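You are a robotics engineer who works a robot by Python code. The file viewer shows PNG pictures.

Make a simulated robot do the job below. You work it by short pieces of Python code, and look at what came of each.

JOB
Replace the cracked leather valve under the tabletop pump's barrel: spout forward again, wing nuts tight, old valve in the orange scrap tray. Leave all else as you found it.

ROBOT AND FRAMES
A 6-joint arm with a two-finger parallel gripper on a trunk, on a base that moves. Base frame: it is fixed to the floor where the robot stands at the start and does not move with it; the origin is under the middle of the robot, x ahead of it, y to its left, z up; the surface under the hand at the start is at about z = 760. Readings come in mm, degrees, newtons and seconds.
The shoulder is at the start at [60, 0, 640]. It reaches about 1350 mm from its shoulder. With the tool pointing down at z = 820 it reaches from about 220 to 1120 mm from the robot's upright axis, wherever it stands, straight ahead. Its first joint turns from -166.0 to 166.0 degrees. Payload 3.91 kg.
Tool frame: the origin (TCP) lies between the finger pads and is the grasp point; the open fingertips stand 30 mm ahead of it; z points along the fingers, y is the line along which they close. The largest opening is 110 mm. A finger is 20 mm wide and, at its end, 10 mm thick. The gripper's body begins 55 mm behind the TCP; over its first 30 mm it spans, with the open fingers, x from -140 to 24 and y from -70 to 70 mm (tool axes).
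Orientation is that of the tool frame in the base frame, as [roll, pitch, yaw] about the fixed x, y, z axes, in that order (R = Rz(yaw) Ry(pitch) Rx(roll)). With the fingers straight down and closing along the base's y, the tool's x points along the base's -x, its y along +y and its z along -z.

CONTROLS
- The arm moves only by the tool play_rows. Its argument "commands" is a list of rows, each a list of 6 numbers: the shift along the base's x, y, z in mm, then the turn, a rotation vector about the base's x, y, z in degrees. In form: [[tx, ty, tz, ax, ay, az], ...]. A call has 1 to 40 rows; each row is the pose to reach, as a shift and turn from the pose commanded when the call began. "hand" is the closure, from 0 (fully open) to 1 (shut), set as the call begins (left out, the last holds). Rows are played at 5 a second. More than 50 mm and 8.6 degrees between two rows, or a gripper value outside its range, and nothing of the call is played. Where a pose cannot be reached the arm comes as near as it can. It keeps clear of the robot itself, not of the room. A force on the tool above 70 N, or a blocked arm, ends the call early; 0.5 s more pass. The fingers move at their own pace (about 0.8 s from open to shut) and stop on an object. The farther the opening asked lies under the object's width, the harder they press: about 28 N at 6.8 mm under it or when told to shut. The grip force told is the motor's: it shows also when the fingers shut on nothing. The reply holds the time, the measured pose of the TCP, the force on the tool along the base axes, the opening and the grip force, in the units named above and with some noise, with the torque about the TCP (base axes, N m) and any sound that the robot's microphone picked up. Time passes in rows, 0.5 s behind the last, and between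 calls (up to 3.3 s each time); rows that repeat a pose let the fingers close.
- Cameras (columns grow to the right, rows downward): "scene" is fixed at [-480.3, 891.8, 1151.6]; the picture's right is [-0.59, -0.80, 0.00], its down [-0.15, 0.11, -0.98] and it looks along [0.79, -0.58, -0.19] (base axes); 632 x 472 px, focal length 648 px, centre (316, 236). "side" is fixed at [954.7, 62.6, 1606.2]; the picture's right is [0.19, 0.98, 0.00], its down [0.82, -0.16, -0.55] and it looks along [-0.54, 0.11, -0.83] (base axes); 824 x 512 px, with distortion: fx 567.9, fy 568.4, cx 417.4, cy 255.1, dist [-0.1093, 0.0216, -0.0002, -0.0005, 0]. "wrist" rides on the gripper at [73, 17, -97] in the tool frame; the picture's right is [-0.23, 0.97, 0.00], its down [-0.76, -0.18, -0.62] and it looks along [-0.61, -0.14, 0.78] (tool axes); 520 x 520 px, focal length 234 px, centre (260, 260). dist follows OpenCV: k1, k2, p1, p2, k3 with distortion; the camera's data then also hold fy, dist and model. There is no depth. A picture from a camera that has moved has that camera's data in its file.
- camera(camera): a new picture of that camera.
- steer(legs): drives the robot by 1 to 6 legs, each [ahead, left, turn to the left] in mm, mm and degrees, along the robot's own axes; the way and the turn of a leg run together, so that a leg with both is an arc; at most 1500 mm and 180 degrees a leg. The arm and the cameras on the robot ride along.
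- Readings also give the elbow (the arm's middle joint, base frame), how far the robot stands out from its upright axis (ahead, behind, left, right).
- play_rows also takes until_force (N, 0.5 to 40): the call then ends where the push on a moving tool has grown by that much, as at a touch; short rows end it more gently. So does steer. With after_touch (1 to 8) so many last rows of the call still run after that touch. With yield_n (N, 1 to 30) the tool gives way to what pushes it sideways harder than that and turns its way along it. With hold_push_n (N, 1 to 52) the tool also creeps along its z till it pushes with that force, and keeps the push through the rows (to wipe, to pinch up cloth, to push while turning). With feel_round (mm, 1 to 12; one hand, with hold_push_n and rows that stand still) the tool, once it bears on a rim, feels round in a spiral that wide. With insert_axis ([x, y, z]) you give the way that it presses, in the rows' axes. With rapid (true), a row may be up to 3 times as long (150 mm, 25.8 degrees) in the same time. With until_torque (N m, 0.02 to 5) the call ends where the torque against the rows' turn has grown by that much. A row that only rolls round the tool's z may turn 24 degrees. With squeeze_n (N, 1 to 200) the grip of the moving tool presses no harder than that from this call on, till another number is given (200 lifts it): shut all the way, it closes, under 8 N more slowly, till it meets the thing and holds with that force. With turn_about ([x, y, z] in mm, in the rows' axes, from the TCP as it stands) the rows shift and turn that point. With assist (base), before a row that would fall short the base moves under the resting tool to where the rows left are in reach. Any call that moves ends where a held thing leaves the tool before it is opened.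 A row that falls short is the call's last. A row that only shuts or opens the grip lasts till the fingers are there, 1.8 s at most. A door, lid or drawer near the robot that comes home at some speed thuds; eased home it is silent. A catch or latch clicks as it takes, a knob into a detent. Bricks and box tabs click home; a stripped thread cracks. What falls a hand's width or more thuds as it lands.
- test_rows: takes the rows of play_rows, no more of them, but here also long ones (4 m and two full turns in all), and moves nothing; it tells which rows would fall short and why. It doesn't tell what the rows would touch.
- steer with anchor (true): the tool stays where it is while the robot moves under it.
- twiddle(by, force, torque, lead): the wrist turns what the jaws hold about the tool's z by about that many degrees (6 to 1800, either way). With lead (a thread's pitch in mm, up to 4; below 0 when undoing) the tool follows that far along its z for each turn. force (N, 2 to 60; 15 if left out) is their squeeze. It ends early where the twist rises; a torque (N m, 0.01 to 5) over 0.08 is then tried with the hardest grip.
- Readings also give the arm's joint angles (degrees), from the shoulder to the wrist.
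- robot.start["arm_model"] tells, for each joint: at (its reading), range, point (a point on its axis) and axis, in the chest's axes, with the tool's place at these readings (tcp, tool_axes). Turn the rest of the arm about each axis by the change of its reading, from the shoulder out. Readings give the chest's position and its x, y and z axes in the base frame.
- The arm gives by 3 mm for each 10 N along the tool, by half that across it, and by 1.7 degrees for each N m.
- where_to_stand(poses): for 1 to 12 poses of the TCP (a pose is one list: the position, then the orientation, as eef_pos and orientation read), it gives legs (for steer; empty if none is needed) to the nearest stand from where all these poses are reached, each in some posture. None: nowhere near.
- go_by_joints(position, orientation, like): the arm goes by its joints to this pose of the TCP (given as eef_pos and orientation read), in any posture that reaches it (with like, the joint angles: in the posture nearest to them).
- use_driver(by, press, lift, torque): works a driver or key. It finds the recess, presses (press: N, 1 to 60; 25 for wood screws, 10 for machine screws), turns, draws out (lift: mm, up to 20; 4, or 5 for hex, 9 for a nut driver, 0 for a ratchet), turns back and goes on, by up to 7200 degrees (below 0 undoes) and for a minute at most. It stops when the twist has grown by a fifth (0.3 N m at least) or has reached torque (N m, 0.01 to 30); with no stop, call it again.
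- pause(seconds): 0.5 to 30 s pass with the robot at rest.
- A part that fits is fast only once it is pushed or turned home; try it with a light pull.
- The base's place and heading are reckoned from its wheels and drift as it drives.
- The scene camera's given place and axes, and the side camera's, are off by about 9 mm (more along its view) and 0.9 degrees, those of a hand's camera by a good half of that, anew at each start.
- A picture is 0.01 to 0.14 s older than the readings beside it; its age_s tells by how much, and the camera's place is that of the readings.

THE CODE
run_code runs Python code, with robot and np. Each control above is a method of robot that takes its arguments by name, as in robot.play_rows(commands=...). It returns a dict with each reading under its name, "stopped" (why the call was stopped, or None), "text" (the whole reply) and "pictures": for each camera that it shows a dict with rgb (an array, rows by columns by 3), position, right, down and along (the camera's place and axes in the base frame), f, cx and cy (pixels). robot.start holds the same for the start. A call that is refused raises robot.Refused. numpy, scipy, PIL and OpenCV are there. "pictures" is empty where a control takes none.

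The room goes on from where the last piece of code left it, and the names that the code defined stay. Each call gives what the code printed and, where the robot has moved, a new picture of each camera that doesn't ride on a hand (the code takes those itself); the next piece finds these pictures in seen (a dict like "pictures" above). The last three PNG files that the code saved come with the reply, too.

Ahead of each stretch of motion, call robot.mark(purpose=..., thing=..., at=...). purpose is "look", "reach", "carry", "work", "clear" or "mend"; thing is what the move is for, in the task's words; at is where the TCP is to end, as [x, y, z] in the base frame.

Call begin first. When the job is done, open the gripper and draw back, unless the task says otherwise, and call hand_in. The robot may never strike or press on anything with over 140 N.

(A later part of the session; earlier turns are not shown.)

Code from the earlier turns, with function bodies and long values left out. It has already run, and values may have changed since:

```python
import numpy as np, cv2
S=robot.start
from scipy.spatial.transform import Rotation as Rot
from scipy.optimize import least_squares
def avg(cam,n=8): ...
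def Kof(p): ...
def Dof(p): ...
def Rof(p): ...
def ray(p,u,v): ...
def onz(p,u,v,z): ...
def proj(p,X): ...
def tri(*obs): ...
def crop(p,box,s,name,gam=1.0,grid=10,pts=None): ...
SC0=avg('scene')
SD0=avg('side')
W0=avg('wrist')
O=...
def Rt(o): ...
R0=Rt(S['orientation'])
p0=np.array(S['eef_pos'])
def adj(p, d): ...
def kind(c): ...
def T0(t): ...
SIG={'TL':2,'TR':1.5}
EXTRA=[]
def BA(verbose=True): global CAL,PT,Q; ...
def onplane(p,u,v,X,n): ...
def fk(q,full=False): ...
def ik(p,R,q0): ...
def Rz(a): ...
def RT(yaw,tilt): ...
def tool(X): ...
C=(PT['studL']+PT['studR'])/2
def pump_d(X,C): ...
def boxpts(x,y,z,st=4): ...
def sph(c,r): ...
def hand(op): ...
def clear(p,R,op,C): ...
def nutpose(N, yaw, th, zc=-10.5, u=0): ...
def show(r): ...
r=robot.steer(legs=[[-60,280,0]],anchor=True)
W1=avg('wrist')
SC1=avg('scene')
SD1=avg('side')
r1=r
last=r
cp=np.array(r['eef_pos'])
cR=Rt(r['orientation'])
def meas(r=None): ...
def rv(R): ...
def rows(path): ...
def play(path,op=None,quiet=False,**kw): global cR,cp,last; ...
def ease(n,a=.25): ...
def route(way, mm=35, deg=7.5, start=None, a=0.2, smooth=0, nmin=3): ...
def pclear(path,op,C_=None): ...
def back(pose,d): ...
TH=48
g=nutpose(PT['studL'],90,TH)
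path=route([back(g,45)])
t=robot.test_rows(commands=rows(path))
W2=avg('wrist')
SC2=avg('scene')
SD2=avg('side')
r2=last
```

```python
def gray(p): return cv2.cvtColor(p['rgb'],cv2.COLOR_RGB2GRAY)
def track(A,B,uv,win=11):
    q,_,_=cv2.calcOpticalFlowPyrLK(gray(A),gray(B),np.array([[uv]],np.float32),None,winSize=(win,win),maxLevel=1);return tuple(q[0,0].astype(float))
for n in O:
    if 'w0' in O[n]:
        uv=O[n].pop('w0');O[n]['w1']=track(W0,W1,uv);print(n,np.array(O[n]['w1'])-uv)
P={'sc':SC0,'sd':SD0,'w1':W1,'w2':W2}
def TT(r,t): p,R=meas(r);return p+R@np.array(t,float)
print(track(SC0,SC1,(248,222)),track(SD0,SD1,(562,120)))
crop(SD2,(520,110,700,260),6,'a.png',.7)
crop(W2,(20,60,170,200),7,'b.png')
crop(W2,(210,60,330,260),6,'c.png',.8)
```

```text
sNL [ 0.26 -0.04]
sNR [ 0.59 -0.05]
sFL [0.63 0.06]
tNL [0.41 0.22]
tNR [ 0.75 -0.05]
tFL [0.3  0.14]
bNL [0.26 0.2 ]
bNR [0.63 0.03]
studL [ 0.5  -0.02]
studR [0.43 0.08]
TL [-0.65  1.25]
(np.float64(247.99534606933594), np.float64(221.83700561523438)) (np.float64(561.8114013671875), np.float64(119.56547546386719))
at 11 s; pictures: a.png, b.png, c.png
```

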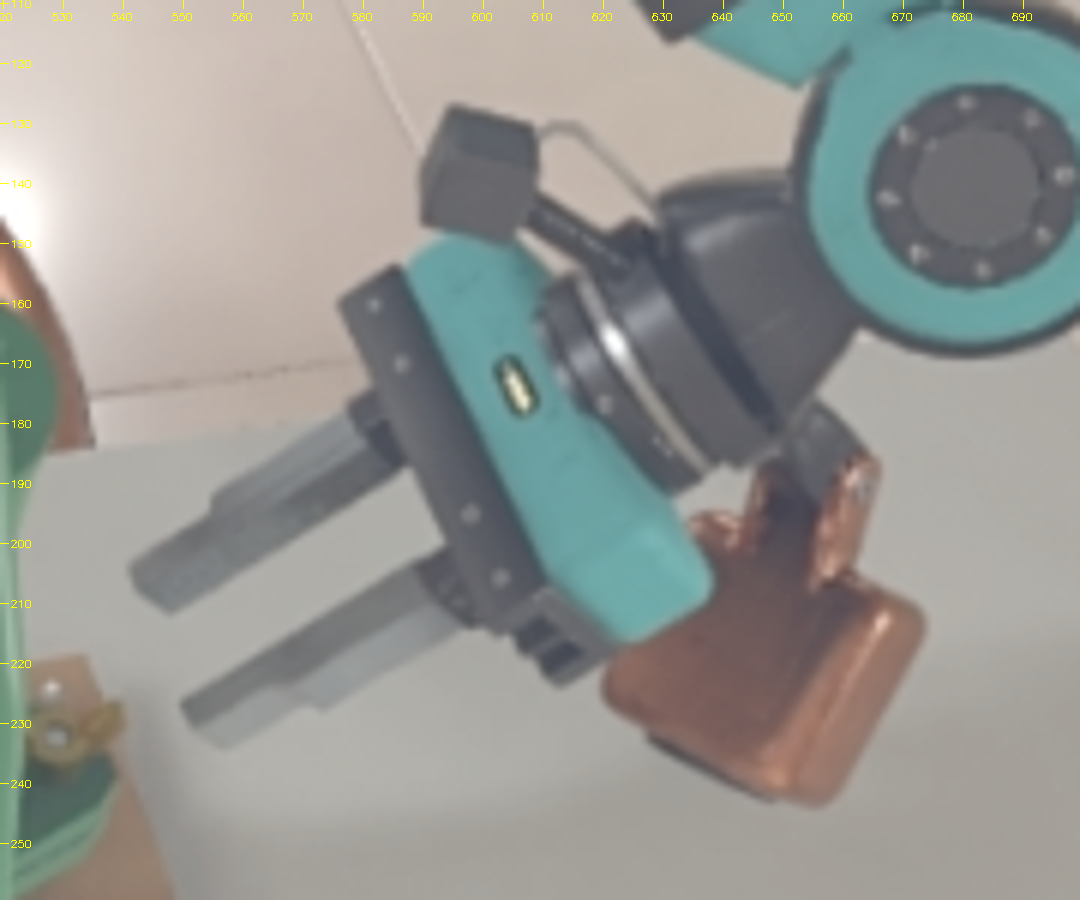

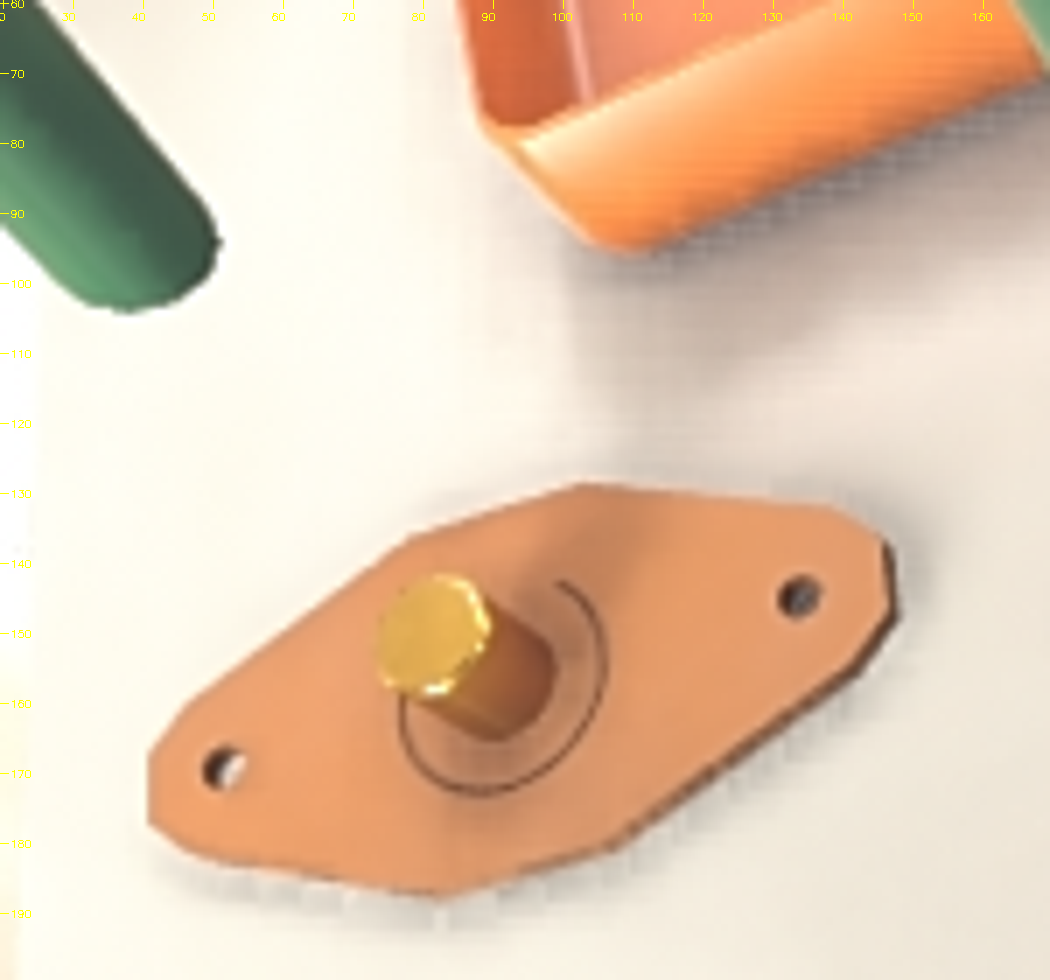

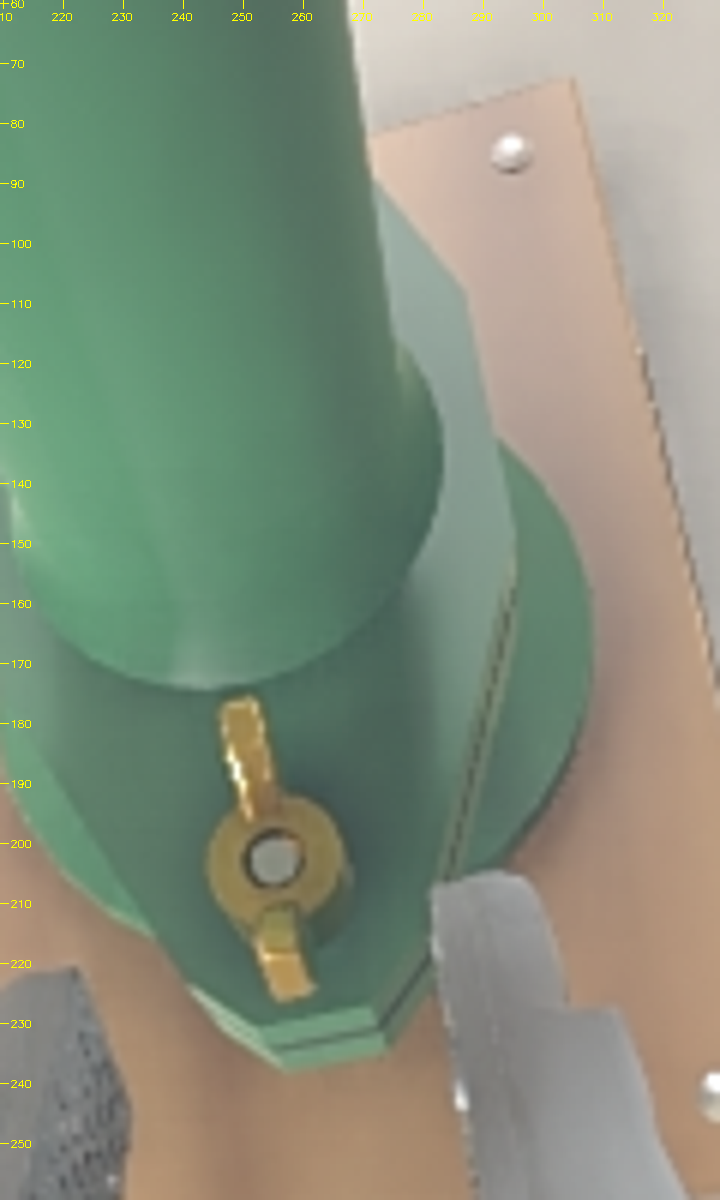

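```python
for n,uv in dict(sNL=(330,242.2),sNR=(294.7,85),tNL=(347.2,253.8),tNR=(305,72.3),bNL=(344.5,258.3),studL=(255.3,202.5)).items(): O[n]['w2']=uv
O['tFR']=dict(sd=(432.5,308.3),w2=(186.5,106.8))
O['vh1']=dict(sd=(454.6,358.1),w2=(133.6,144.7));O['vh2']=dict(sd=(474.6,438.7),w2=(51.6,169.3));O['knob']=dict(sd=(465.2,393.5),w2=(81.5,150.3))
O.pop('TL');LEV=[(['sNL','sNR','sFL'],None,.3),(['tNL','tNR','tFL','tFR'],None,.3),(['bNL','bNR','bFL','TR'],760,.7),(['studL','studR'],None,.3),(['vh1','vh2'],None,.3)]
P['sc1']=SC1;P['sc2']=SC2;P['sd2']=SD2;P['sd1']=SD1
# tool features: parameters a=[screw x, y1, y2, z, pad half width, pad tip z]
def tf(n,a):
    if n[0]=='s': return np.array([a[0],[-a[1],-a[2],a[2],a[1]][n[1]],a[3]])
    if n[0]=='p': return np.array([n[1]*a[4],n[2],a[5]])
    return np.array(n[1:],float)
TK=[]
for c,r_,uvs in (('w1',r1,[(83.5,352.8),(146,343.8),(324.3,317.6),(410.3,305.5)]),('sd2',r2,[(603,205.7),(598,195),(586.6,170),(582,160.2)]),('sc1',r1,[(246.5,157.8),(233.2,159),(200.2,161),(186.3,161.8)])):
    for i,uv in enumerate(uvs): TK.append((c,r_,('s',i),uv,.7 if c[0]=='w' else .4))
TK+=[('w1',r1,('p',1,-55.1),(169,232),1),('w1',r1,('p',-1,-55.1),(181.5,254),1),('w1',r1,('p',1,55.1),(343.6,193.8),1),('w1',r1,('p',-1,55.1),(343.6,222),1),
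('w2',r2,('p',1,-18.1),(222.3,220.5),1),('w2',r2,('p',-1,-18.1),(231.7,244.5),1),('w2',r2,('p',1,18.1),(281.3,207.2),1),
('sc1',r1,('p',1,-55.1),(248.5,223.3),1),('sc1',r1,('p',1,55.1),(177,231.7),1),('sc2',r2,('x',10,22,30),(243,263),1),('sc2',r2,('x',-10,26,30),(237,271.3),1)]
def BA(verbose=True):
    global CAL,PT,Q,TA
    names=list(O);X0=[tri(*[(P[c],*uv) for c,uv in O[n].items()])[0] for n in names]
    ws=[c for c in P if kind(c)==2];a0=np.array([22,42,22,-63,9,30.])
    tk=[(c,meas(r_),n,uv,s) for c,r_,n,uv,s in TK]
    def unpack(x):
        cal=x[:18].reshape(3,6);pt=dict(zip(names,x[24:24+3*len(names)].reshape(-1,3)))
        return cal,pt,dict(zip(ws,x[24+3*len(names):].reshape(-1,6))),x[18:24]
    def res(x):
        cal,pt,e,a=unpack(x);q={c:adj(P[c],cal[kind(c)]+e.get(c,0)) for c in P}
        r=[cal[0]/[7,7,10,.7,.7,.7],cal[1]/[7,7,10,.7,.7,.7],cal[2]/[4,4,6,.4,.4,.4],(a-a0)/[3,10,10,10,1,1]]
        for c in ws: r.append(e[c]/[.25,.25,.25,.06,.06,.06])
        for c in P:
            ns=[n for n in names if c in O[n]]
            if ns: r.append(((np.atleast_2d(proj(q[c],[pt[n] for n in ns]))-[O[n][c] for n in ns])/np.array([SIG.get(n,.5) for n in ns])[:,None]).ravel())
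        for c,(p,R),n,uv,s in tk: r.append((proj(q[c],p+R@tf(n,a))-uv)/s)
        for ns,z,s in LEV:
            zs=np.array([pt[n][2] for n in ns]);r.append((zs-zs.mean())/s)
            if z: r.append([(zs.mean()-z)/4])
        for f in EXTRA: r.append(np.atleast_1d(f(pt)))
        return np.concatenate(r)
    s=least_squares(res,np.concatenate([np.zeros(18),a0,np.ravel(X0),np.zeros(6*len(ws))]),loss='soft_l1',f_scale=2)
    CAL,PT,e,TA=unpack(s.x);Q={c:adj(P[c],CAL[kind(c)]+e.get(c,0)) for c in P}
    print('cost',s.cost);print(CAL,TA,e)
    if verbose:
        for n in names: print(n,PT[n],{c:tuple(np.round(proj(Q[c],PT[n])-uv,1).tolist()) for c,uv in O[n].items()})
        print([(c,np.round(proj(Q[c],p+R@tf(n,TA))-uv,1).tolist()) for c,(p,R),n,uv,s in tk])
BA()
sc,sd,w=Q['sc'],Q['sd'],Q['w2']
def tl(r,X): p,R=meas(r);return R.T@(X-p)
print('cam',tl(r2,tri((sc,206.5,176),(sd,599.5,138.5))[0]))
print('handle end',tri((w,39,93),(sc,246,222.5),(sd,515.8,272)))
print('wings',tri((w,249.4,177),(sc,255,271)),tri((w,258.2,224),(sc,237.5,274)))
zs=PT['studL'][2]
print('hub',onz(w,244,204,zs),onz(w,267,201,zs),'stud',onz(w,251.3,203,zs),onz(w,259.5,202,zs),'wing',onz(w,246,178,zs+9),onz(w,253,176.5,zs+9))
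print('flange corner',tri((w,271.3,227.2),(sc,240.7,285.7)),tri((w,253.3,230.8),(sc,236,284.3)))
for uv in [(144,304.7),(135,303.5),(159,290),(106,270)]: print([onplane(sc,*uv,np.array([x,0,0]),[1,0,0]) for x in (450,475,500)])
print(tl(r2,tri((sc,144,304.7),(sd,655,243))[0]),tl(r2,tri((sc,159,290),(sd,620,224))[0]),tl(r2,tri((sc,106,270),(sd,673,214))[0]))
```

```text
cost 22.33019000704136
[[-4.73  2.14  3.33 -0.96  0.53  0.04]
 [-0.72 -1.02  3.85 -0.24 -0.24 -0.53]
 [ 2.23  0.4  -3.14  0.17  0.03  0.22]] [ 22.64  45.51  25.01 -63.94   9.33  29.04] {'w1': array([-0.22,  0.21, -0.08, -0.03, -0.03, -0.02]), 'w2': array([ 0.23, -0.21,  0.07,  0.03,  0.03,  0.02])}
sNL [394.13 371.49 780.7 ] {'sc': (0.0, 0.1), 'sd': (0.2, 0.3), 'w1': (0.0, 0.1), 'w2': (0.1, -0.1)}
sNR [395.12 182.85 780.66] {'sc': (0.1, -0.1), 'sd': (-0.1, -0.1), 'w1': (0.4, 0.1), 'w2': (0.1, -0.1)}
sFL [513.3  372.07 780.69] {'sc': (0.3, -0.1), 'sd': (0.3, 0.1), 'w1': (-0.0, -0.1)}
tNL [380.3  386.14 779.03] {'sc': (-0.3, 0.1), 'sd': (-0.1, -0.1), 'w1': (-0.4, 0.0), 'w2': (-0.1, 0.1)}
tNR [380.81 169.22 778.98] {'sc': (0.1, -0.1), 'sd': (0.0, -0.3), 'w1': (-0.4, 0.4), 'w2': (-0.0, 0.4)}
tFL [526.85 386.63 779.02] {'sc': (0.1, -0.3), 'sd': (0.1, 0.2), 'w1': (0.0, -0.3)}
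bNL [379.98 387.07 761.04] {'sc': (-0.6, 0.1), 'w1': (0.3, -0.5), 'w2': (-0.1, -0.6)}
bNR [380.22 169.85 760.89] {'sc': (-0.0, 0.2), 'w1': (-0.1, 0.1)}
bFL [527.76 386.25 760.78] {'sc': (-0.0, -0.0), 'sd': (-0.0, -0.0)}
studL [454.26 343.03 847.85] {'sc': (0.2, 0.3), 'sd': (-0.1, -0.2), 'w1': (-0.3, 0.4), 'w2': (-0.0, 0.3)}
studR [454.77 212.41 847.79] {'sc': (0.1, 0.3), 'sd': (0.0, -0.3), 'w1': (0.1, 0.4)}
TR [ 289.56 -215.7   760.53] {'sc': (-1.0, -1.9), 'sd': (-0.5, -1.5)}
tFR [527.9  168.2  779.03] {'sd': (0.2, 0.2), 'w2': (0.2, -0.1)}
vh1 [613.94 186.74 764.1 ] {'sd': (-0.0, 0.2), 'w2': (0.2, 0.0)}
vh2 [744.25 188.69 763.97] {'sd': (0.3, -0.1), 'w2': (-0.1, -0.3)}
knob [678.79 187.77 779.62] {'sd': (-0.1, -0.0), 'w2': (-0.0, 0.1)}
[('w1', [-0.2, -0.2]), ('w1', [-0.1, -0.2]), ('w1', [-0.1, 0.4]), ('w1', [-0.1, 0.1]), ('sd2', [-0.0, -0.0]), ('sd2', [0.0, -0.0]), ('sd2', [-0.2, 0.0]), ('sd2', [-0.1, 0.1]), ('sc1', [-0.2, 0.3]), ('sc1', [0.2, -0.1]), ('sc1', [0.1, -0.1]), ('sc1', [-0.2, 0.0]), ('w1', [0.3, -0.3]), ('w1', [0.2, 0.1]), ('w1', [-0.1, 0.4]), ('w1', [0.3, -0.2]), ('w2', [1.8, -1.0]), ('w2', [1.2, -1.1]), ('w2', [-0.6, 0.0]), ('sc1', [0.2, -1.5]), ('sc1', [1.0, -0.7]), ('sc2', [-0.1, -1.2]), ('sc2', [0.3, 0.9])]
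cam [  78.64   18.82 -112.64]
handle end (array([564.04, 277.25, 919.24]), array([0.9 , 0.31, 0.69]))
wings (array([454.62, 325.85, 856.17]), array([0.56, 0.56])) (array([453.29, 362.8 , 856.66]), array([0.75, 0.75]))
hub [463.24 341.92 847.85] [444.95 343.65 847.85] stud [457.37 342.43 847.85] [450.86 343.11 847.85] wing [457.05 325.79 856.85] [451.58 325.93 856.85]
flange corner (array([445.64, 361.34, 837.65]), array([0.56, 0.56])) (array([460.9 , 361.27, 836.65]), array([0.2, 0.2]))
[array([450.  , 530.44, 836.03]), array([475.  , 520.62, 827.58]), array([500.  , 510.8 , 819.12])]
[array([450.  , 544.6 , 840.72]), array([475.  , 535.16, 832.39]), array([500.  , 525.72, 824.06])]
[array([450.  , 504.83, 855.06]), array([475.  , 494.32, 847.12]), array([500.  , 483.8 , 839.18])]
[array([450.  , 585.47, 900.3 ]), array([475.  , 577.14, 893.58]), array([500.  , 568.8 , 886.87])]
[-143.43  -43.62  -60.08] [-104.55  -13.75  -47.52] [-124.45  -36.1  -128.55]
at 11 s; pictures: none, as the robot has not moved
```

```python
def hand(op):
    h=op/2
    return dict(body=boxpts((-23,23),(-55,55),(-103,-55)),cam=sph((79,19,-112),19),cop=np.vstack([sph((-116,-20,-85),45),sph((-135,-35,-64),15),sph((-38,0,-90),25)]),
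     fing=np.vstack([boxpts((-10,10),(h,h+11),(0,30)),boxpts((-10,10),(-h-11,-h),(0,30)),boxpts((-11,11),(h,h+15),(-55,5)),boxpts((-11,11),(-h-15,-h),(-55,5))]),
     wrist=np.vstack([sph((0,0,-125),34),sph((0,0,-150),36),sph((0,0,-205),58)]))
NL=PT['studL'].copy();NR=PT['studR'].copy();C=(NL+NR)/2
cp,_=meas()
ZC=-8.3
g=nutpose(NL,90,TH,ZC)
robot.mark(purpose='reach',thing='left wing nut',at=g[0].tolist())
play(route([g],mm=12))
W3=avg('wrist',4);r3=last
crop(W3,(190,160,330,300),6,'a.png',.8,pts=proj(adj(W3,CAL[2]),[NL,TT(last,(0,0,0))*0+cp+cR@np.array([-10,0,30])+[0,0,8.3]]))
crop(avg('scene'),(200,230,300,320),8,'b.png',.6)
```

```text
t 12.1 pos [452.4, 358.8, 868.9] ori [180.0, -47.8, -90.1] F [-1.1, -0.1, -0.3] T [0.0, 0.03, 0.01] w 36.2 gf 0.1 stop None
   err [-1.86  0.17  1.85] [ 0.2 -0.  -0.1] {"joints allow a turn about the tool's z of": [220.0, -120.0]}
at 12 s; pictures: scene, side, a.png, b.png
```

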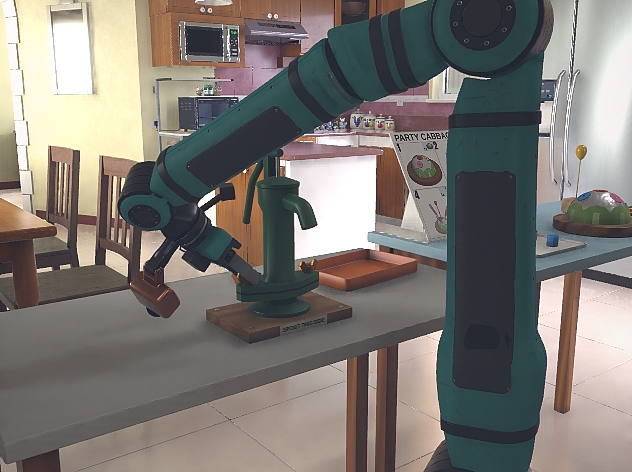

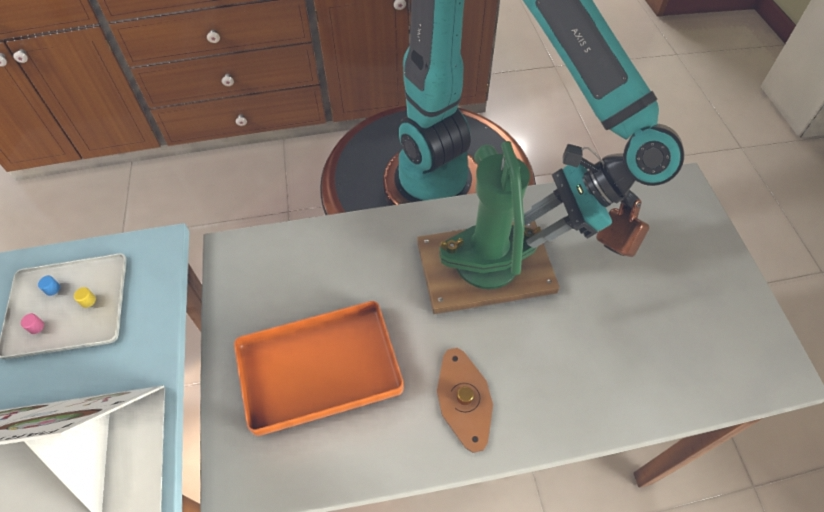

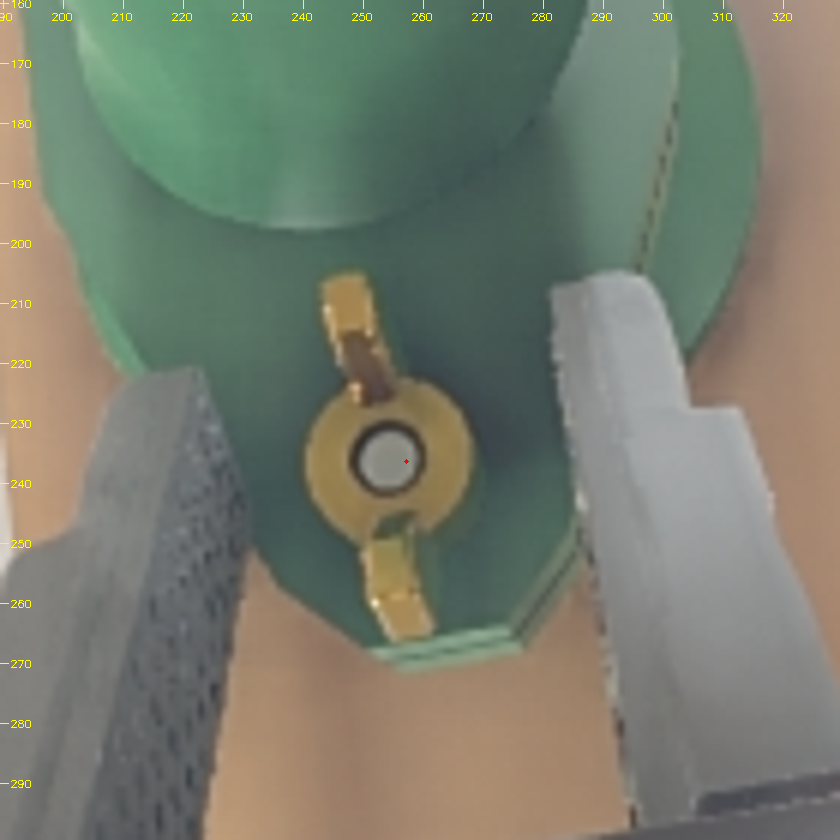

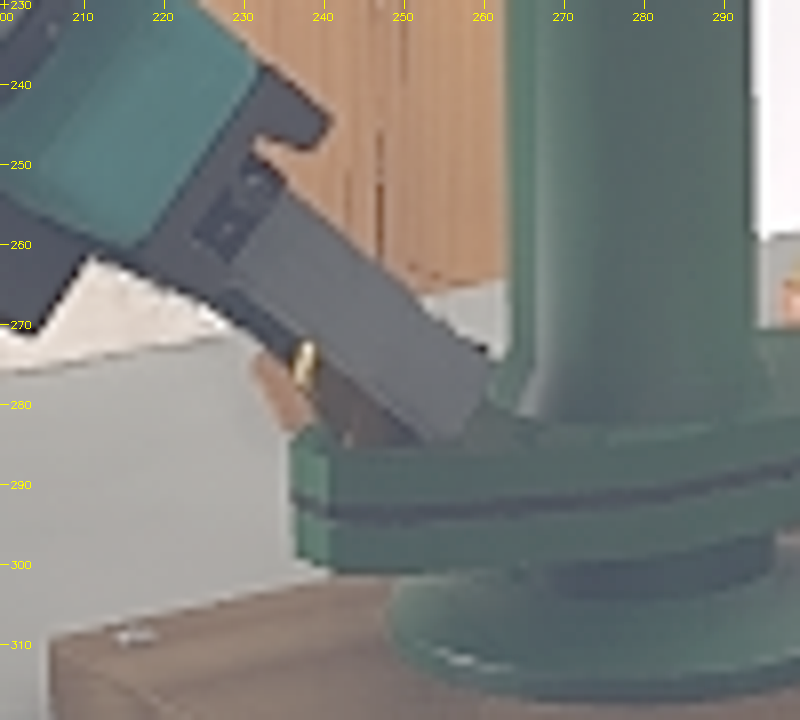

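```python
_R=Rof(S['pictures']['wrist']);HE_R=_R@R0;HE_p=R0.T@(S['pictures']['wrist']['position']-p0)
print(HE_p,HE_R)
def campose(p):
    R=Rof(p).T@HE_R;U,_,Vt=np.linalg.svd(R);R=U@Vt;return np.array(p['position'])-R@HE_p,R
for W,r_ in ((W1,r1),(W2,r2),(W3,r3)): print(campose(W)[0],r_['eef_pos'],rv(campose(W)[1]@meas(r_)[1].T))
for i in range(4):
    q=robot.camera(camera='wrist');p=q['pictures']['wrist'];print(campose(p)[0],p['age_s'],q['taken'])
W4=avg('wrist',4)
print(g[0],proj(adj(W4,CAL[2]),NL),proj(adj(W3,CAL[2]),NL))
crop(W4,(190,160,330,300),6,'a.png',.8,pts=proj(adj(W4,CAL[2]),[NL]))
```

```text
[ 70.87  16.43 -97.41] [[-0.23  0.97 -0.  ]
 [-0.76 -0.18 -0.62]
 [-0.61 -0.14  0.78]]
[ 324.47  476.01 1004.2 ] [326.2, 474.7, 1003.2] [-0.13  0.09  0.05]
[452.54 393.64 898.81] [453.1, 392.9, 895.6] [-0.01  0.01  0.05]
[453.45 357.89 869.43] [452.4, 358.8, 868.9] [-0.08 -0.1   0.13]
[453.45 357.89 869.43] 0.046 
[453.45 357.89 869.43] 0.046 
[453.45 357.89 869.43] 0.046 
[453.45 357.89 869.43] 0.046 
[454.26 358.63 867.05] [257.17 236.46] [257.17 236.46]
at 12 s; pictures: a.png
```

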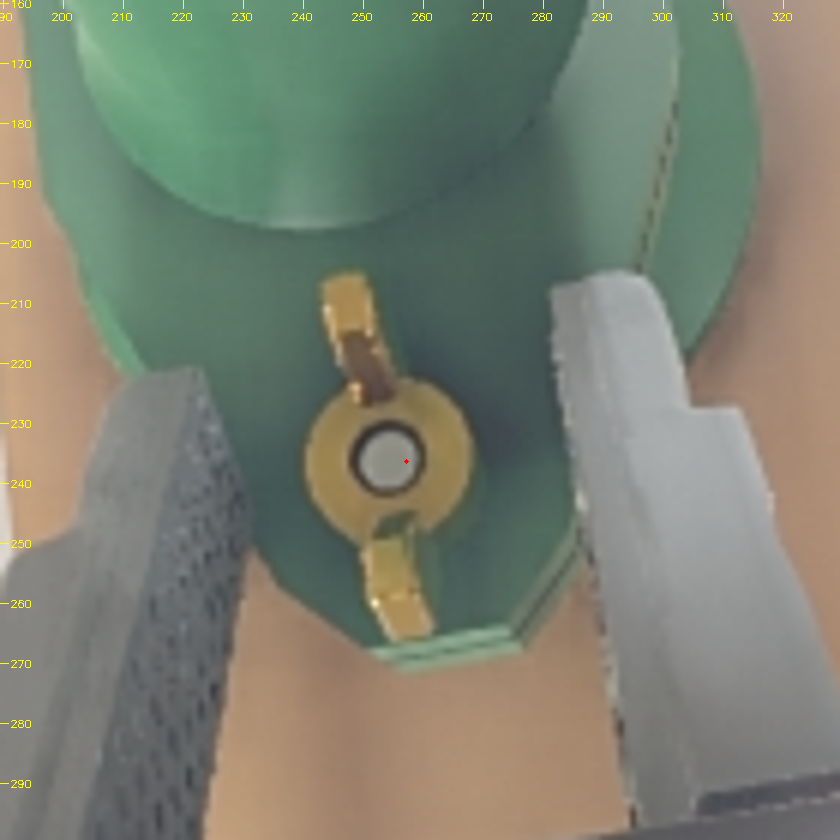

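```python
HE_p=np.array([73,17,-97.]);U,_,Vt=np.linalg.svd(np.mean([Rof(W)@meas(r_)[1] for W,r_ in ((W1,r1),(W2,r2),(W3,r3))],0));HE_R=U@Vt
def at_pose(W,pose):
    W=dict(W);p,R=pose;W['position']=p+R@HE_p;W['right'],W['down'],W['along']=HE_R@R.T;W['pose']=(p.copy(),R.copy());return W
def fake(pose): return {'eef_pos':pose[0],'orientation':Rot.from_matrix(pose[1]).as_euler('xyz',degrees=True)}
c1=(np.array(r1['eef_pos'])+[.58,-1.35,-.68],Rt(r1['orientation']));c2=(np.array(r2['eef_pos']),g[1]);c3=g
P['w1']=at_pose(W1,c1);P['w2']=at_pose(W2,c2);P['w3']=at_pose(W3,c3)
TK=[(c,fake(c1) if r_ is r1 else fake(c2),n,uv,s) for c,r_,n,uv,s in TK]
def disc(p,uv,rad,dbg=False):
    # centre of the grey stud end inside its dark ring
    im=p['rgb'].astype(float);u,v=uv
    for _ in range(4):
        yy,xx=np.mgrid[int(v)-12:int(v)+13,int(u)-12:int(u)+13];b=im[yy,xx,2];m=np.hypot(xx-u,yy-v)<rad
        hi=np.percentile(b[m],80);lo=np.percentile(b[m],25);wt=np.clip((b-lo-.25*(hi-lo))/(.5*(hi-lo)),0,1)*m
        u,v=(wt*xx).sum()/wt.sum(),(wt*yy).sum()/wt.sum()
    return (u,v)
O['studL']['w2']=disc(W2,(255.3,202.5),6);O['studL']['w3']=disc(W3,(254.2,235.8),7.5);SIG['studL']=.35
print(O['studL'])
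O['fl1']=dict(w2=(271.3,227.2),w3=(274.3,263.5),sc=(240.7,285.7));O['fl2']=dict(w2=(253.3,230.8),w3=(251.3,267.8),sc=(236,284.3));SIG['fl1']=SIG['fl2']=.7
for n in ['sNR','vh1','vh2','knob','tNR']:
    pr=proj(adj(P['w3'],CAL[2]),PT[n])
    q,_,_=cv2.calcOpticalFlowPyrLK(gray(W2),gray(W3),np.array([[O[n]['w2']]],np.float32),np.array([[pr]],np.float32),winSize=(15,15),maxLevel=0,flags=cv2.OPTFLOW_USE_INITIAL_FLOW)
    print(n,pr,q[0,0]);O[n]['w3']=tuple(q[0,0].astype(float))
BA()
crop(W3,(0,40,400,300),3,'a.png',grid=20,pts=[O[n]['w3'] for n in O if 'w3' in O[n]])
```

```text
{'sc': (246.7, 276.8), 'sd': (529.2, 232.4), 'w1': (np.float64(191.09849548339844), np.float64(274.7782897949219)), 'w2': (np.float64(255.21053650978112), np.float64(202.84815030021306)), 'w3': (np.float64(253.98663522012578), np.float64(236.22209119496856))}
sNR [302.89  88.87] [299.61  89.07]
vh1 [119.94 155.78] [118.62 155.47]
vh2 [ 28.8  182.26] [ 28.44 182.18]
knob [ 60.5  162.35] [ 60.31 161.96]
tNR [314.57  74.83] [318.91  73.4 ]
cost 50.64163610316063
[[-2.9   3.97  7.42 -0.89  0.44  0.04]
 [ 1.52 -1.99  5.46 -0.32 -0.37 -0.55]
 [ 3.17  1.29 -3.51  0.12  0.03  0.16]] [ 22.57  45.44  24.97 -63.33   9.33  29.53] {'w1': array([-0.19,  0.12, -0.07, -0.02, -0.01, -0.01]), 'w2': array([-0.2 ,  0.02,  0.07, -0.01, -0.01,  0.  ]), 'w3': array([ 0.57, -0.14, -0.  ,  0.02,  0.02,  0.01])}
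sNL [394.63 370.52 780.56] {'sc': (0.1, 0.0), 'sd': (0.1, 0.3), 'w1': (-0.0, 0.0), 'w2': (0.1, 0.0)}
sNR [396.29 182.73 780.44] {'sc': (-0.1, -0.1), 'sd': (0.1, 0.3), 'w1': (0.7, 0.2), 'w2': (-0.2, -0.1), 'w3': (0.6, -0.4)}
sFL [513.48 371.42 780.56] {'sc': (0.3, -0.0), 'sd': (0.2, 0.2), 'w1': (0.1, -0.2)}
tNL [380.87 385.09 779.09] {'sc': (-0.2, -0.0), 'sd': (-0.2, -0.1), 'w1': (-0.4, 0.0), 'w2': (-0.0, 0.3)}
tNR [380.79 169.25 779.13] {'sc': (0.4, -0.1), 'sd': (0.1, -0.6), 'w1': (-0.7, 0.0), 'w2': (0.8, -0.1), 'w3': (-5.8, 0.7)}
tFL [526.96 385.96 779.1 ] {'sc': (0.1, -0.3), 'sd': (-0.0, 0.2), 'w1': (0.1, -0.3)}
bNL [380.57 385.95 760.96] {'sc': (-0.5, -0.0), 'w1': (0.2, -0.5), 'w2': (-0.2, -0.5)}
bNR [381.02 169.64 760.88] {'sc': (-0.0, 0.1), 'w1': (-0.0, 0.1)}
bFL [527.84 385.68 760.77] {'sc': (-0.0, -0.0), 'sd': (-0.0, -0.0)}
studL [454.74 342.65 847.7 ] {'sc': (0.1, 0.2), 'sd': (-0.1, -0.1), 'w1': (-0.0, 0.4), 'w2': (-0.6, 0.3), 'w3': (0.6, -0.1)}
studR [455.07 212.31 847.65] {'sc': (0.2, 0.3), 'sd': (-0.0, -0.3), 'w1': (0.1, 0.4)}
TR [ 291.11 -215.29  760.52] {'sc': (-0.8, -1.9), 'sd': (-0.4, -1.3)}
tFR [528.09 168.41 779.09] {'sd': (0.2, 0.2), 'w2': (0.1, -0.2)}
vh1 [614.13 186.93 763.89] {'sd': (0.0, 0.3), 'w2': (0.0, 0.2), 'w3': (0.2, -0.2)}
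vh2 [743.9  189.23 763.7 ] {'sd': (0.3, -0.1), 'w2': (0.0, 0.0), 'w3': (-0.1, -0.3)}
knob [678.46 188.01 779.15] {'sd': (-0.2, -0.1), 'w2': (0.2, 0.2), 'w3': (-0.2, -0.1)}
fl1 [446.07 360.64 837.14] {'w2': (-0.3, -0.4), 'w3': (0.3, 0.2), 'sc': (-0.3, 0.2)}
fl2 [461.55 360.5  836.25] {'w2': (-0.8, -0.1), 'w3': (0.7, -0.0), 'sc': (-0.2, 0.0)}
[('w1', [-0.2, -0.3]), ('w1', [-0.1, -0.2]), ('w1', [-0.1, 0.4]), ('w1', [-0.1, 0.2]), ('sd2', [-0.0, -0.0]), ('sd2', [0.0, -0.0]), ('sd2', [-0.1, -0.0]), ('sd2', [-0.1, -0.0]), ('sc1', [-0.1, 0.3]), ('sc1', [0.2, -0.1]), ('sc1', [0.1, -0.0]), ('sc1', [-0.3, 0.0]), ('w1', [0.1, -0.6]), ('w1', [0.1, -0.1]), ('w1', [0.0, 0.1]), ('w1', [0.4, -0.3]), ('w2', [1.2, -0.6]), ('w2', [0.8, -0.6]), ('w2', [-0.5, 0.4]), ('sc1', [0.3, -1.4]), ('sc1', [0.9, -0.6]), ('sc2', [-0.4, -1.4]), ('sc2', [-0.0, 0.8])]
at 12 s; pictures: a.png
```

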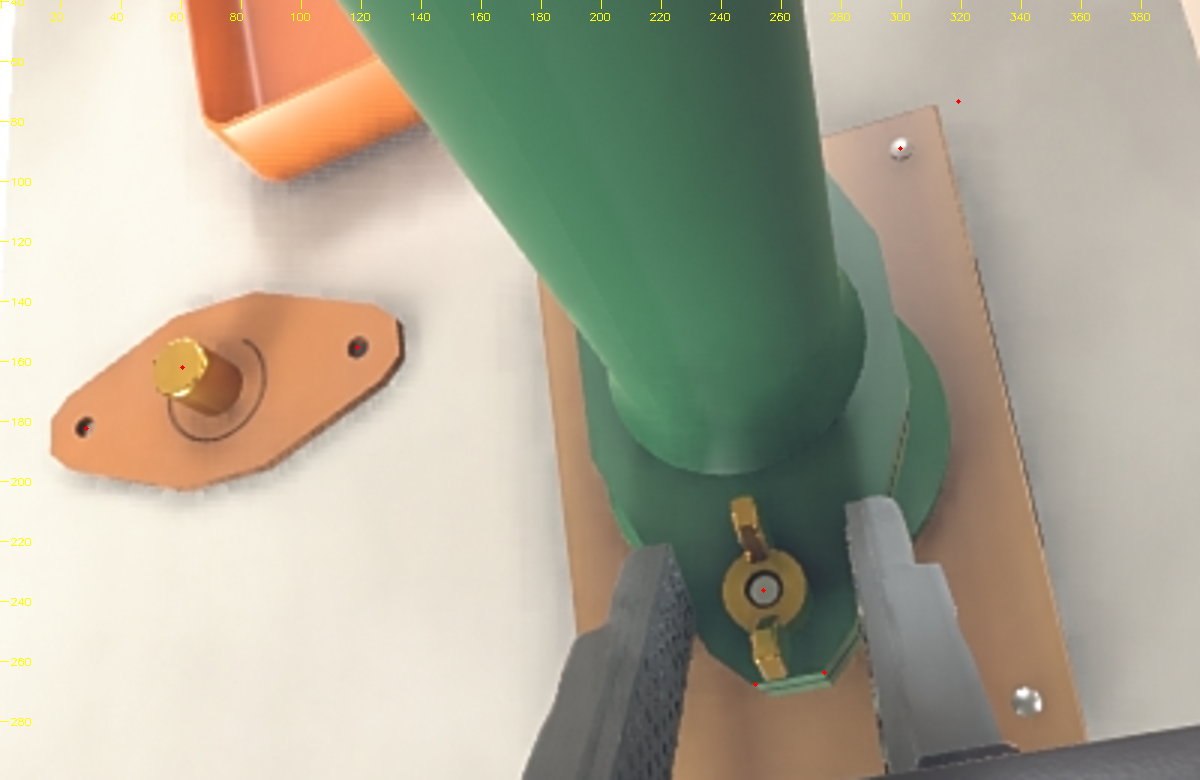

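```python
import inspect
O['tNR']['w3']=(311.8,74.5);O['sNL']['w3']=(342,273.3)
def BA(verbose=True,es=.6):
    global CAL,PT,Q,TA,EE
    names=list(O);X0=[tri(*[(P[c],*uv) for c,uv in O[n].items()])[0] for n in names]
    ws=[c for c in P if kind(c)==2];a0=np.array([22,42,22,-63,9,30.])
    tk=[(c,meas(r_),n,uv,s) for c,r_,n,uv,s in TK]
    def unpack(x):
        cal=x[:18].reshape(3,6);pt=dict(zip(names,x[24:24+3*len(names)].reshape(-1,3)))
        return cal,pt,dict(zip(ws,x[24+3*len(names):].reshape(-1,6))),x[18:24]
    def res(x):
        cal,pt,e,a=unpack(x);q={c:adj(P[c],cal[kind(c)]+e.get(c,0)) for c in P};q0={c:adj(P[c],cal[kind(c)]) for c in set(t[0] for t in tk)}
        r=[cal[0]/[7,7,10,.7,.7,.7],cal[1]/[7,7,10,.7,.7,.7],cal[2]/[4,4,6,.4,.4,.4],(a-a0)/[3,10,10,10,1,1]]
        for c in ws: r.append(e[c]/[es,es,es,.1,.1,.1])
        for c in P:
            ns=[n for n in names if c in O[n]]
            if ns: r.append(((np.atleast_2d(proj(q[c],[pt[n] for n in ns]))-[O[n][c] for n in ns])/np.array([SIG.get(n,.5) for n in ns])[:,None]).ravel())
        for c,(p,R),n,uv,s in tk: r.append((proj(q0[c],p+R@tf(n,a))-uv)/s)
        for ns,z,s in LEV:
            zs=np.array([pt[n][2] for n in ns]);r.append((zs-zs.mean())/s)
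            if z: r.append([(zs.mean()-z)/4])
        for f in EXTRA: r.append(np.atleast_1d(f(pt)))
        return np.concatenate(r)
    s=least_squares(res,np.concatenate([np.zeros(18),a0,np.ravel(X0),np.zeros(6*len(ws))]),loss='soft_l1',f_scale=2)
    CAL,PT,EE,TA=unpack(s.x);Q={c:adj(P[c],CAL[kind(c)]+EE.get(c,0)) for c in P}
    print('cost',s.cost);print(CAL,TA,EE)
    if verbose:
        for n in names: print(n,PT[n],{c:tuple(np.round(proj(Q[c],PT[n])-uv,1).tolist()) for c,uv in O[n].items()})
BA()
def wcam(n=4): return adj(at_pose(avg('wrist',n),(cp,cR)),CAL[2])
w=wcam();print('stud as seen from the commanded pose',onz(w,*O['studL']['w3'],PT['studL'][2]))
```

```text
cost 20.98297634434544
[[-2.5   4.31  7.13 -0.87  0.41  0.03]
 [ 0.45 -3.23  4.1  -0.42 -0.33 -0.54]
 [ 2.89  1.52 -3.61  0.19  0.07  0.16]] [ 22.58  45.42  24.96 -63.35   9.34  29.64] {'w1': array([-0.08,  0.37, -0.14, -0.04, -0.01, -0.08]), 'w2': array([-0.51,  0.04,  0.31, -0.01,  0.  ,  0.01]), 'w3': array([ 0.97, -0.22, -0.22,  0.02, -0.01,  0.02])}
sNL [395.   370.38 780.54] {'sc': (0.1, -0.0), 'sd': (0.1, 0.3), 'w1': (0.0, 0.1), 'w2': (0.1, 0.0), 'w3': (0.1, -0.0)}
sNR [396.35 182.37 780.48] {'sc': (0.1, -0.1), 'sd': (0.0, 0.1), 'w1': (0.5, 0.0), 'w2': (-0.0, -0.2), 'w3': (0.2, -0.1)}
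sFL [513.85 371.33 780.54] {'sc': (0.2, -0.1), 'sd': (0.2, 0.2), 'w1': (0.0, -0.2)}
tNL [381.19 384.93 778.9 ] {'sc': (-0.2, -0.0), 'sd': (-0.2, -0.1), 'w1': (-0.4, 0.0), 'w2': (-0.0, 0.3)}
tNR [381.85 168.65 778.9 ] {'sc': (0.2, -0.1), 'sd': (0.1, -0.2), 'w1': (-0.4, 0.2), 'w2': (0.1, 0.2), 'w3': (-0.2, 0.3)}
tFL [527.36 385.88 778.91] {'sc': (0.1, -0.3), 'sd': (-0.0, 0.2), 'w1': (0.1, -0.3)}
bNL [380.87 385.76 760.82] {'sc': (-0.5, -0.0), 'w1': (0.2, -0.5), 'w2': (-0.1, -0.5)}
bNR [381.56 169.15 760.76] {'sc': (0.0, 0.1), 'w1': (-0.0, 0.1)}
bFL [528.29 385.55 760.66] {'sc': (-0.1, -0.0), 'sd': (-0.1, -0.0)}
studL [454.84 342.58 847.7 ] {'sc': (0.1, 0.2), 'sd': (-0.0, -0.2), 'w1': (-0.1, 0.3), 'w2': (-0.2, 0.2), 'w3': (0.2, -0.1)}
studR [455.49 212.03 847.67] {'sc': (0.2, 0.3), 'sd': (0.1, -0.2), 'w1': (0.1, 0.3)}
TR [ 291.49 -215.95  760.42] {'sc': (-0.7, -1.8), 'sd': (-0.3, -1.2)}
tFR [528.45 167.95 778.9 ] {'sd': (0.2, 0.2), 'w2': (0.1, -0.2)}
vh1 [614.45 186.38 763.66] {'sd': (-0.1, 0.3), 'w2': (0.1, 0.1), 'w3': (0.2, -0.0)}
vh2 [744.39 188.7  763.46] {'sd': (0.3, -0.1), 'w2': (-0.0, -0.1), 'w3': (-0.1, -0.2)}
knob [678.86 187.49 778.96] {'sd': (-0.2, -0.1), 'w2': (0.2, 0.1), 'w3': (-0.2, 0.0)}
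fl1 [446.13 360.61 837.16] {'w2': (0.1, -0.5), 'w3': (-0.1, 0.2), 'sc': (-0.3, 0.2)}
fl2 [461.61 360.47 836.26] {'w2': (-0.4, -0.1), 'w3': (0.3, 0.0), 'sc': (-0.1, 0.0)}
stud as seen from the commanded pose [455.94 342.74 847.7 ]
at 12 s; pictures: none, as the robot has not moved
```

```python
NL=np.array([455.5,342.7,847.7]);NR=PT['studR'].copy();C=(PT['studL']+NR)/2
def play(path,op=None,quiet=False,**kw):
    global cp,cR,last
    if op is not None: kw['hand']=float(np.clip(1-op/110,0,1))
    r=robot.play_rows(commands=rows(path),**kw);last=r
    if r['stopped']: cp,cR=meas(r)
    else: cp,cR=np.array(path[-1][0],float),path[-1][1]
    p,R=meas(r);LOG.append((path[-1],r['eef_pos'],r['orientation'],r['contact_force'],r['wrist_torque']))
    if not quiet or r['stopped']:
        show(r);print('   err',p-path[-1][0],rv(R@path[-1][1].T),{k:r[k] for k in r if k not in r1 and not k.startswith('joints allow')})
    return r
LOG=[]
g=nutpose(NL,90,TH,ZC)
r=play([g]*4,op=0);print(r['text'])
w=wcam();crop(w,(190,160,330,300),6,'a.png',.8,pts=proj(w,NL))
```

```text
t 13.0 pos [453.9, 360.1, 868.9] ori [180.0, -47.9, -90.0] F [-2.2, 0.7, 0.6] T [0.01, -0.02, 0.04] w 16.8 gf 27.9 stop None
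   err [-1.6   1.8   1.99] [0.1 0.  0. ] {'mean force': [0.99, 0.21, 0.42]}
time: 13.0
eef_pos: [453.9, 360.1, 868.9]
orientation: [180.0, -47.9, -90.0]
contact_force: [-2.2, 0.7, 0.6]
mean force: [0.99, 0.21, 0.42]
wrist_torque: [0.01, -0.02, 0.04]
grip_width: 16.8
gripper_force: 27.9
joint angles: [-27.1, -3.8, 0.0, 123.0, -41.4, 88.0, -50.9]
elbow: [9.2, 282.2, 1235.5]
joints allow a turn about the tool's z of: [220.0, -120.0]
robot x, y, heading: [-58.3, 278.9, 0.1]
stands out: [589.0, 305.0, 305.0, 305.0]
chest position: [2.3, 279.3, 639.6]
chest axes: [[1.0, 0.0002, -0.0023], [-0.0002, 1.0, -0.0007], [0.0023, 0.0007, 1.0]]
at 13 s; pictures: scene, side, a.png
```

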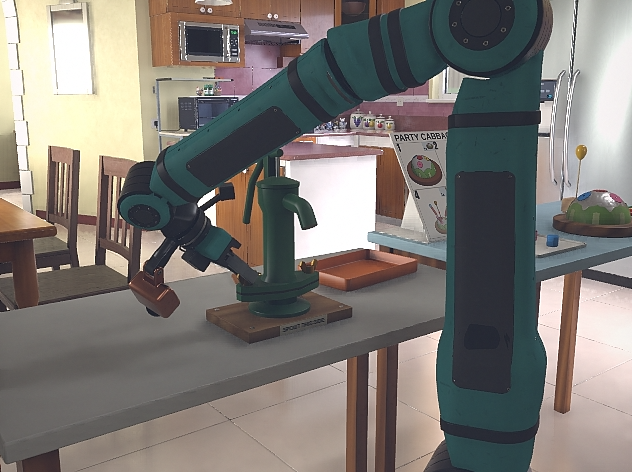

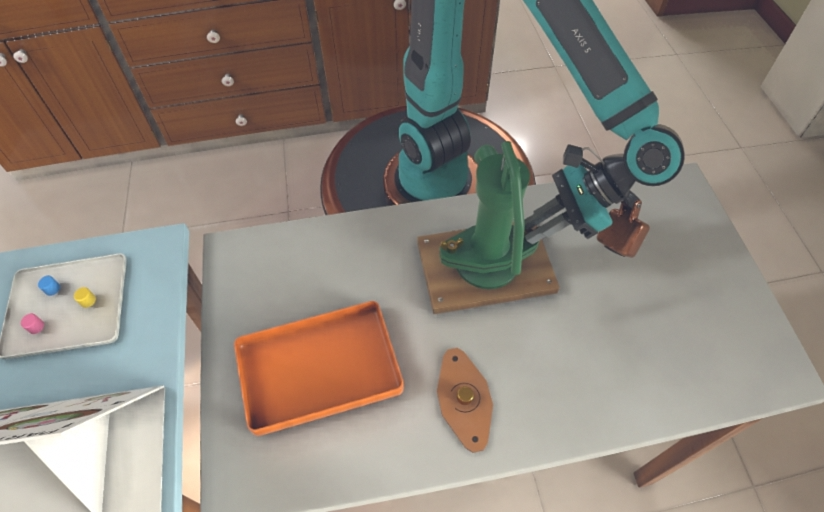

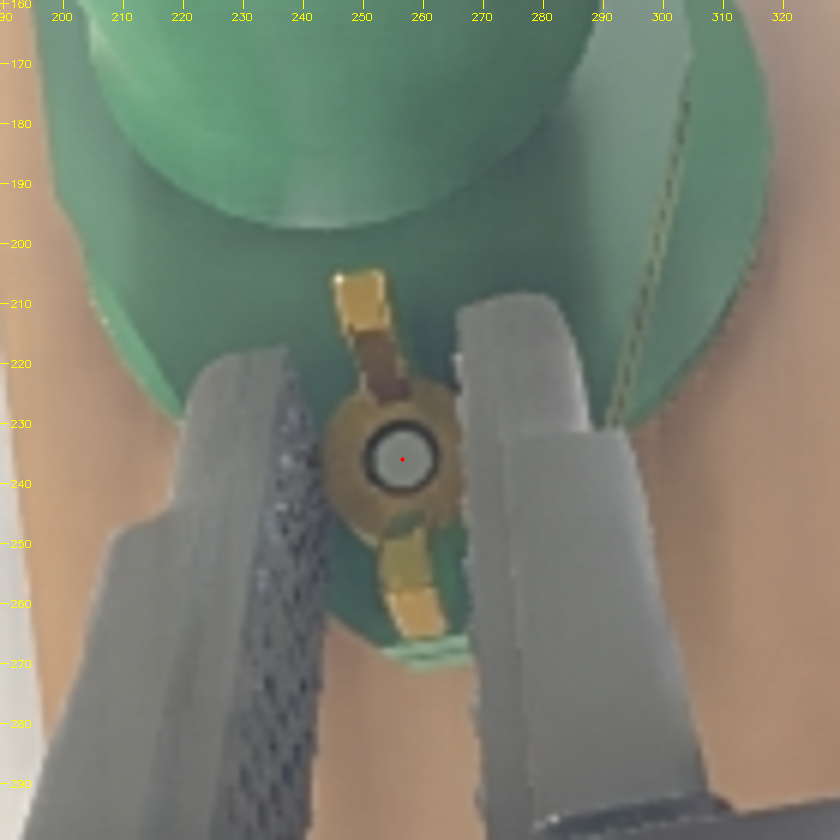

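```python
def arc(N,y0,y1,z0,z1,step=8.3,a=.12):
    n=2
    while np.diff(np.r_[0,ease(n,a)]).max()*abs(y1-y0)>step: n+=1
    return [nutpose(N,y0+s*(y1-y0),TH,z0+s*(z1-z0)) for s in ease(n,a)]
def tz(N,r=None):
    r=r or last;return round(float((np.array(r['wrist_torque'])+np.cross((cp-N)/1000,r['contact_force']))[2]),3)
robot.mark(purpose='work',thing='left wing nut',at=nutpose(NL,165,TH,ZC)[0].tolist())
play(arc(NL,90,130,ZC,ZC+.2,6));print(tz(NL))
w=wcam();crop(w,(190,160,330,300),6,'a.png',.8,pts=proj(w,NL))
```

```text
t 15.1 pos [444.8, 356.1, 869.1] ori [180.0, -47.7, -50.1] F [-2.1, 2.8, -0.3] T [0.11, 0.05, -0.02] w 16.8 gf 27.1 stop None
   err [-0.67  1.45  1.99] [ 0.23  0.19 -0.1 ] {}
-0.023
at 15 s; pictures: scene, side, a.png
```

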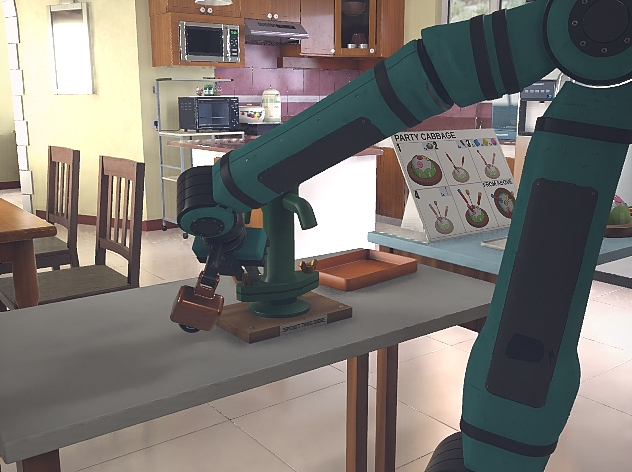

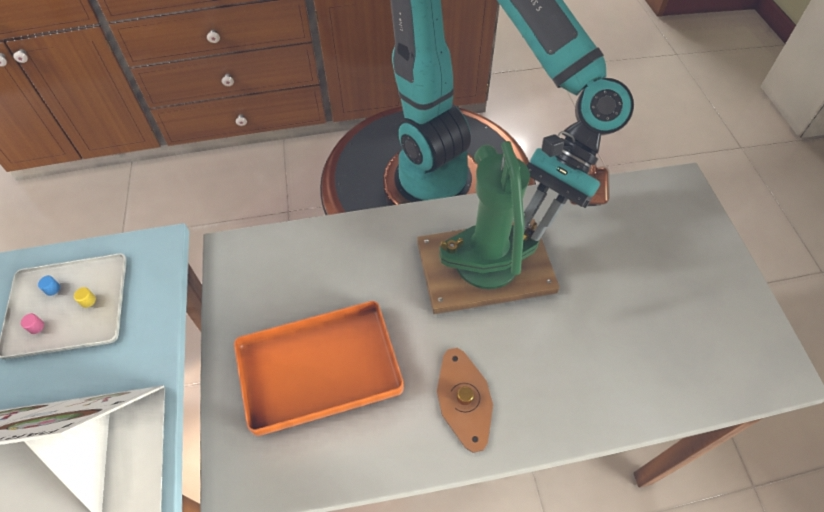

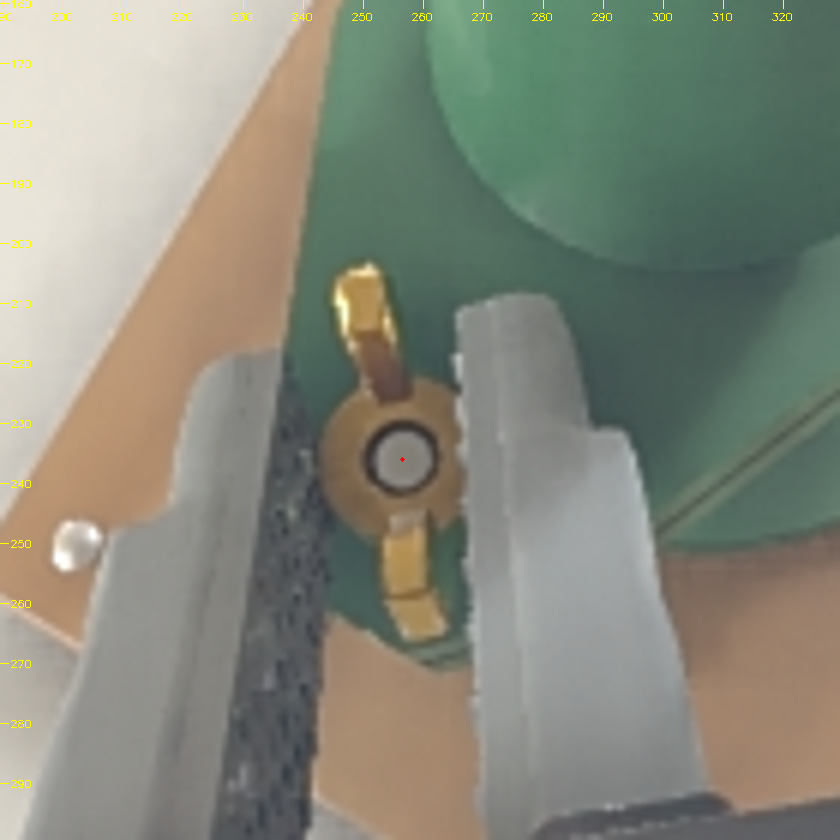

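```python
NL=np.array([455.2,343.0,847.7])
path=arc(NL,130,168,ZC+.2,ZC+.6);print(pclear(path,18),clear(*path[-1],32,C))
play(path+[path[-1]]*1);print(tz(NL))
w=wcam();crop(w,(190,160,330,300),6,'a.png',.8,pts=proj(w,NL));crop(w,(0,0,520,520),2,'b.png',grid=20);W5=w
crop(avg('side'),(450,60,600,260),5,'c.png',.7)
```

```text
(12.3, 'fing', 'barrel', 3) [(5.7, 'fing', 'barrel'), (13.1, 'body', 'spout'), (19.1, 'cam', 'barrel')]
t 16.7 pos [440.1, 346.5, 868.2] ori [-179.5, -47.8, -12.2] F [3.9, 0.9, -1.1] T [0.07, 0.07, 0.01] w 16.8 gf 28.5 stop None
   err [0.16 0.26 0.69] [0.37 0.13 0.17] {}
-0.016
at 17 s; pictures: scene, side, a.png, b.png, c.png
```

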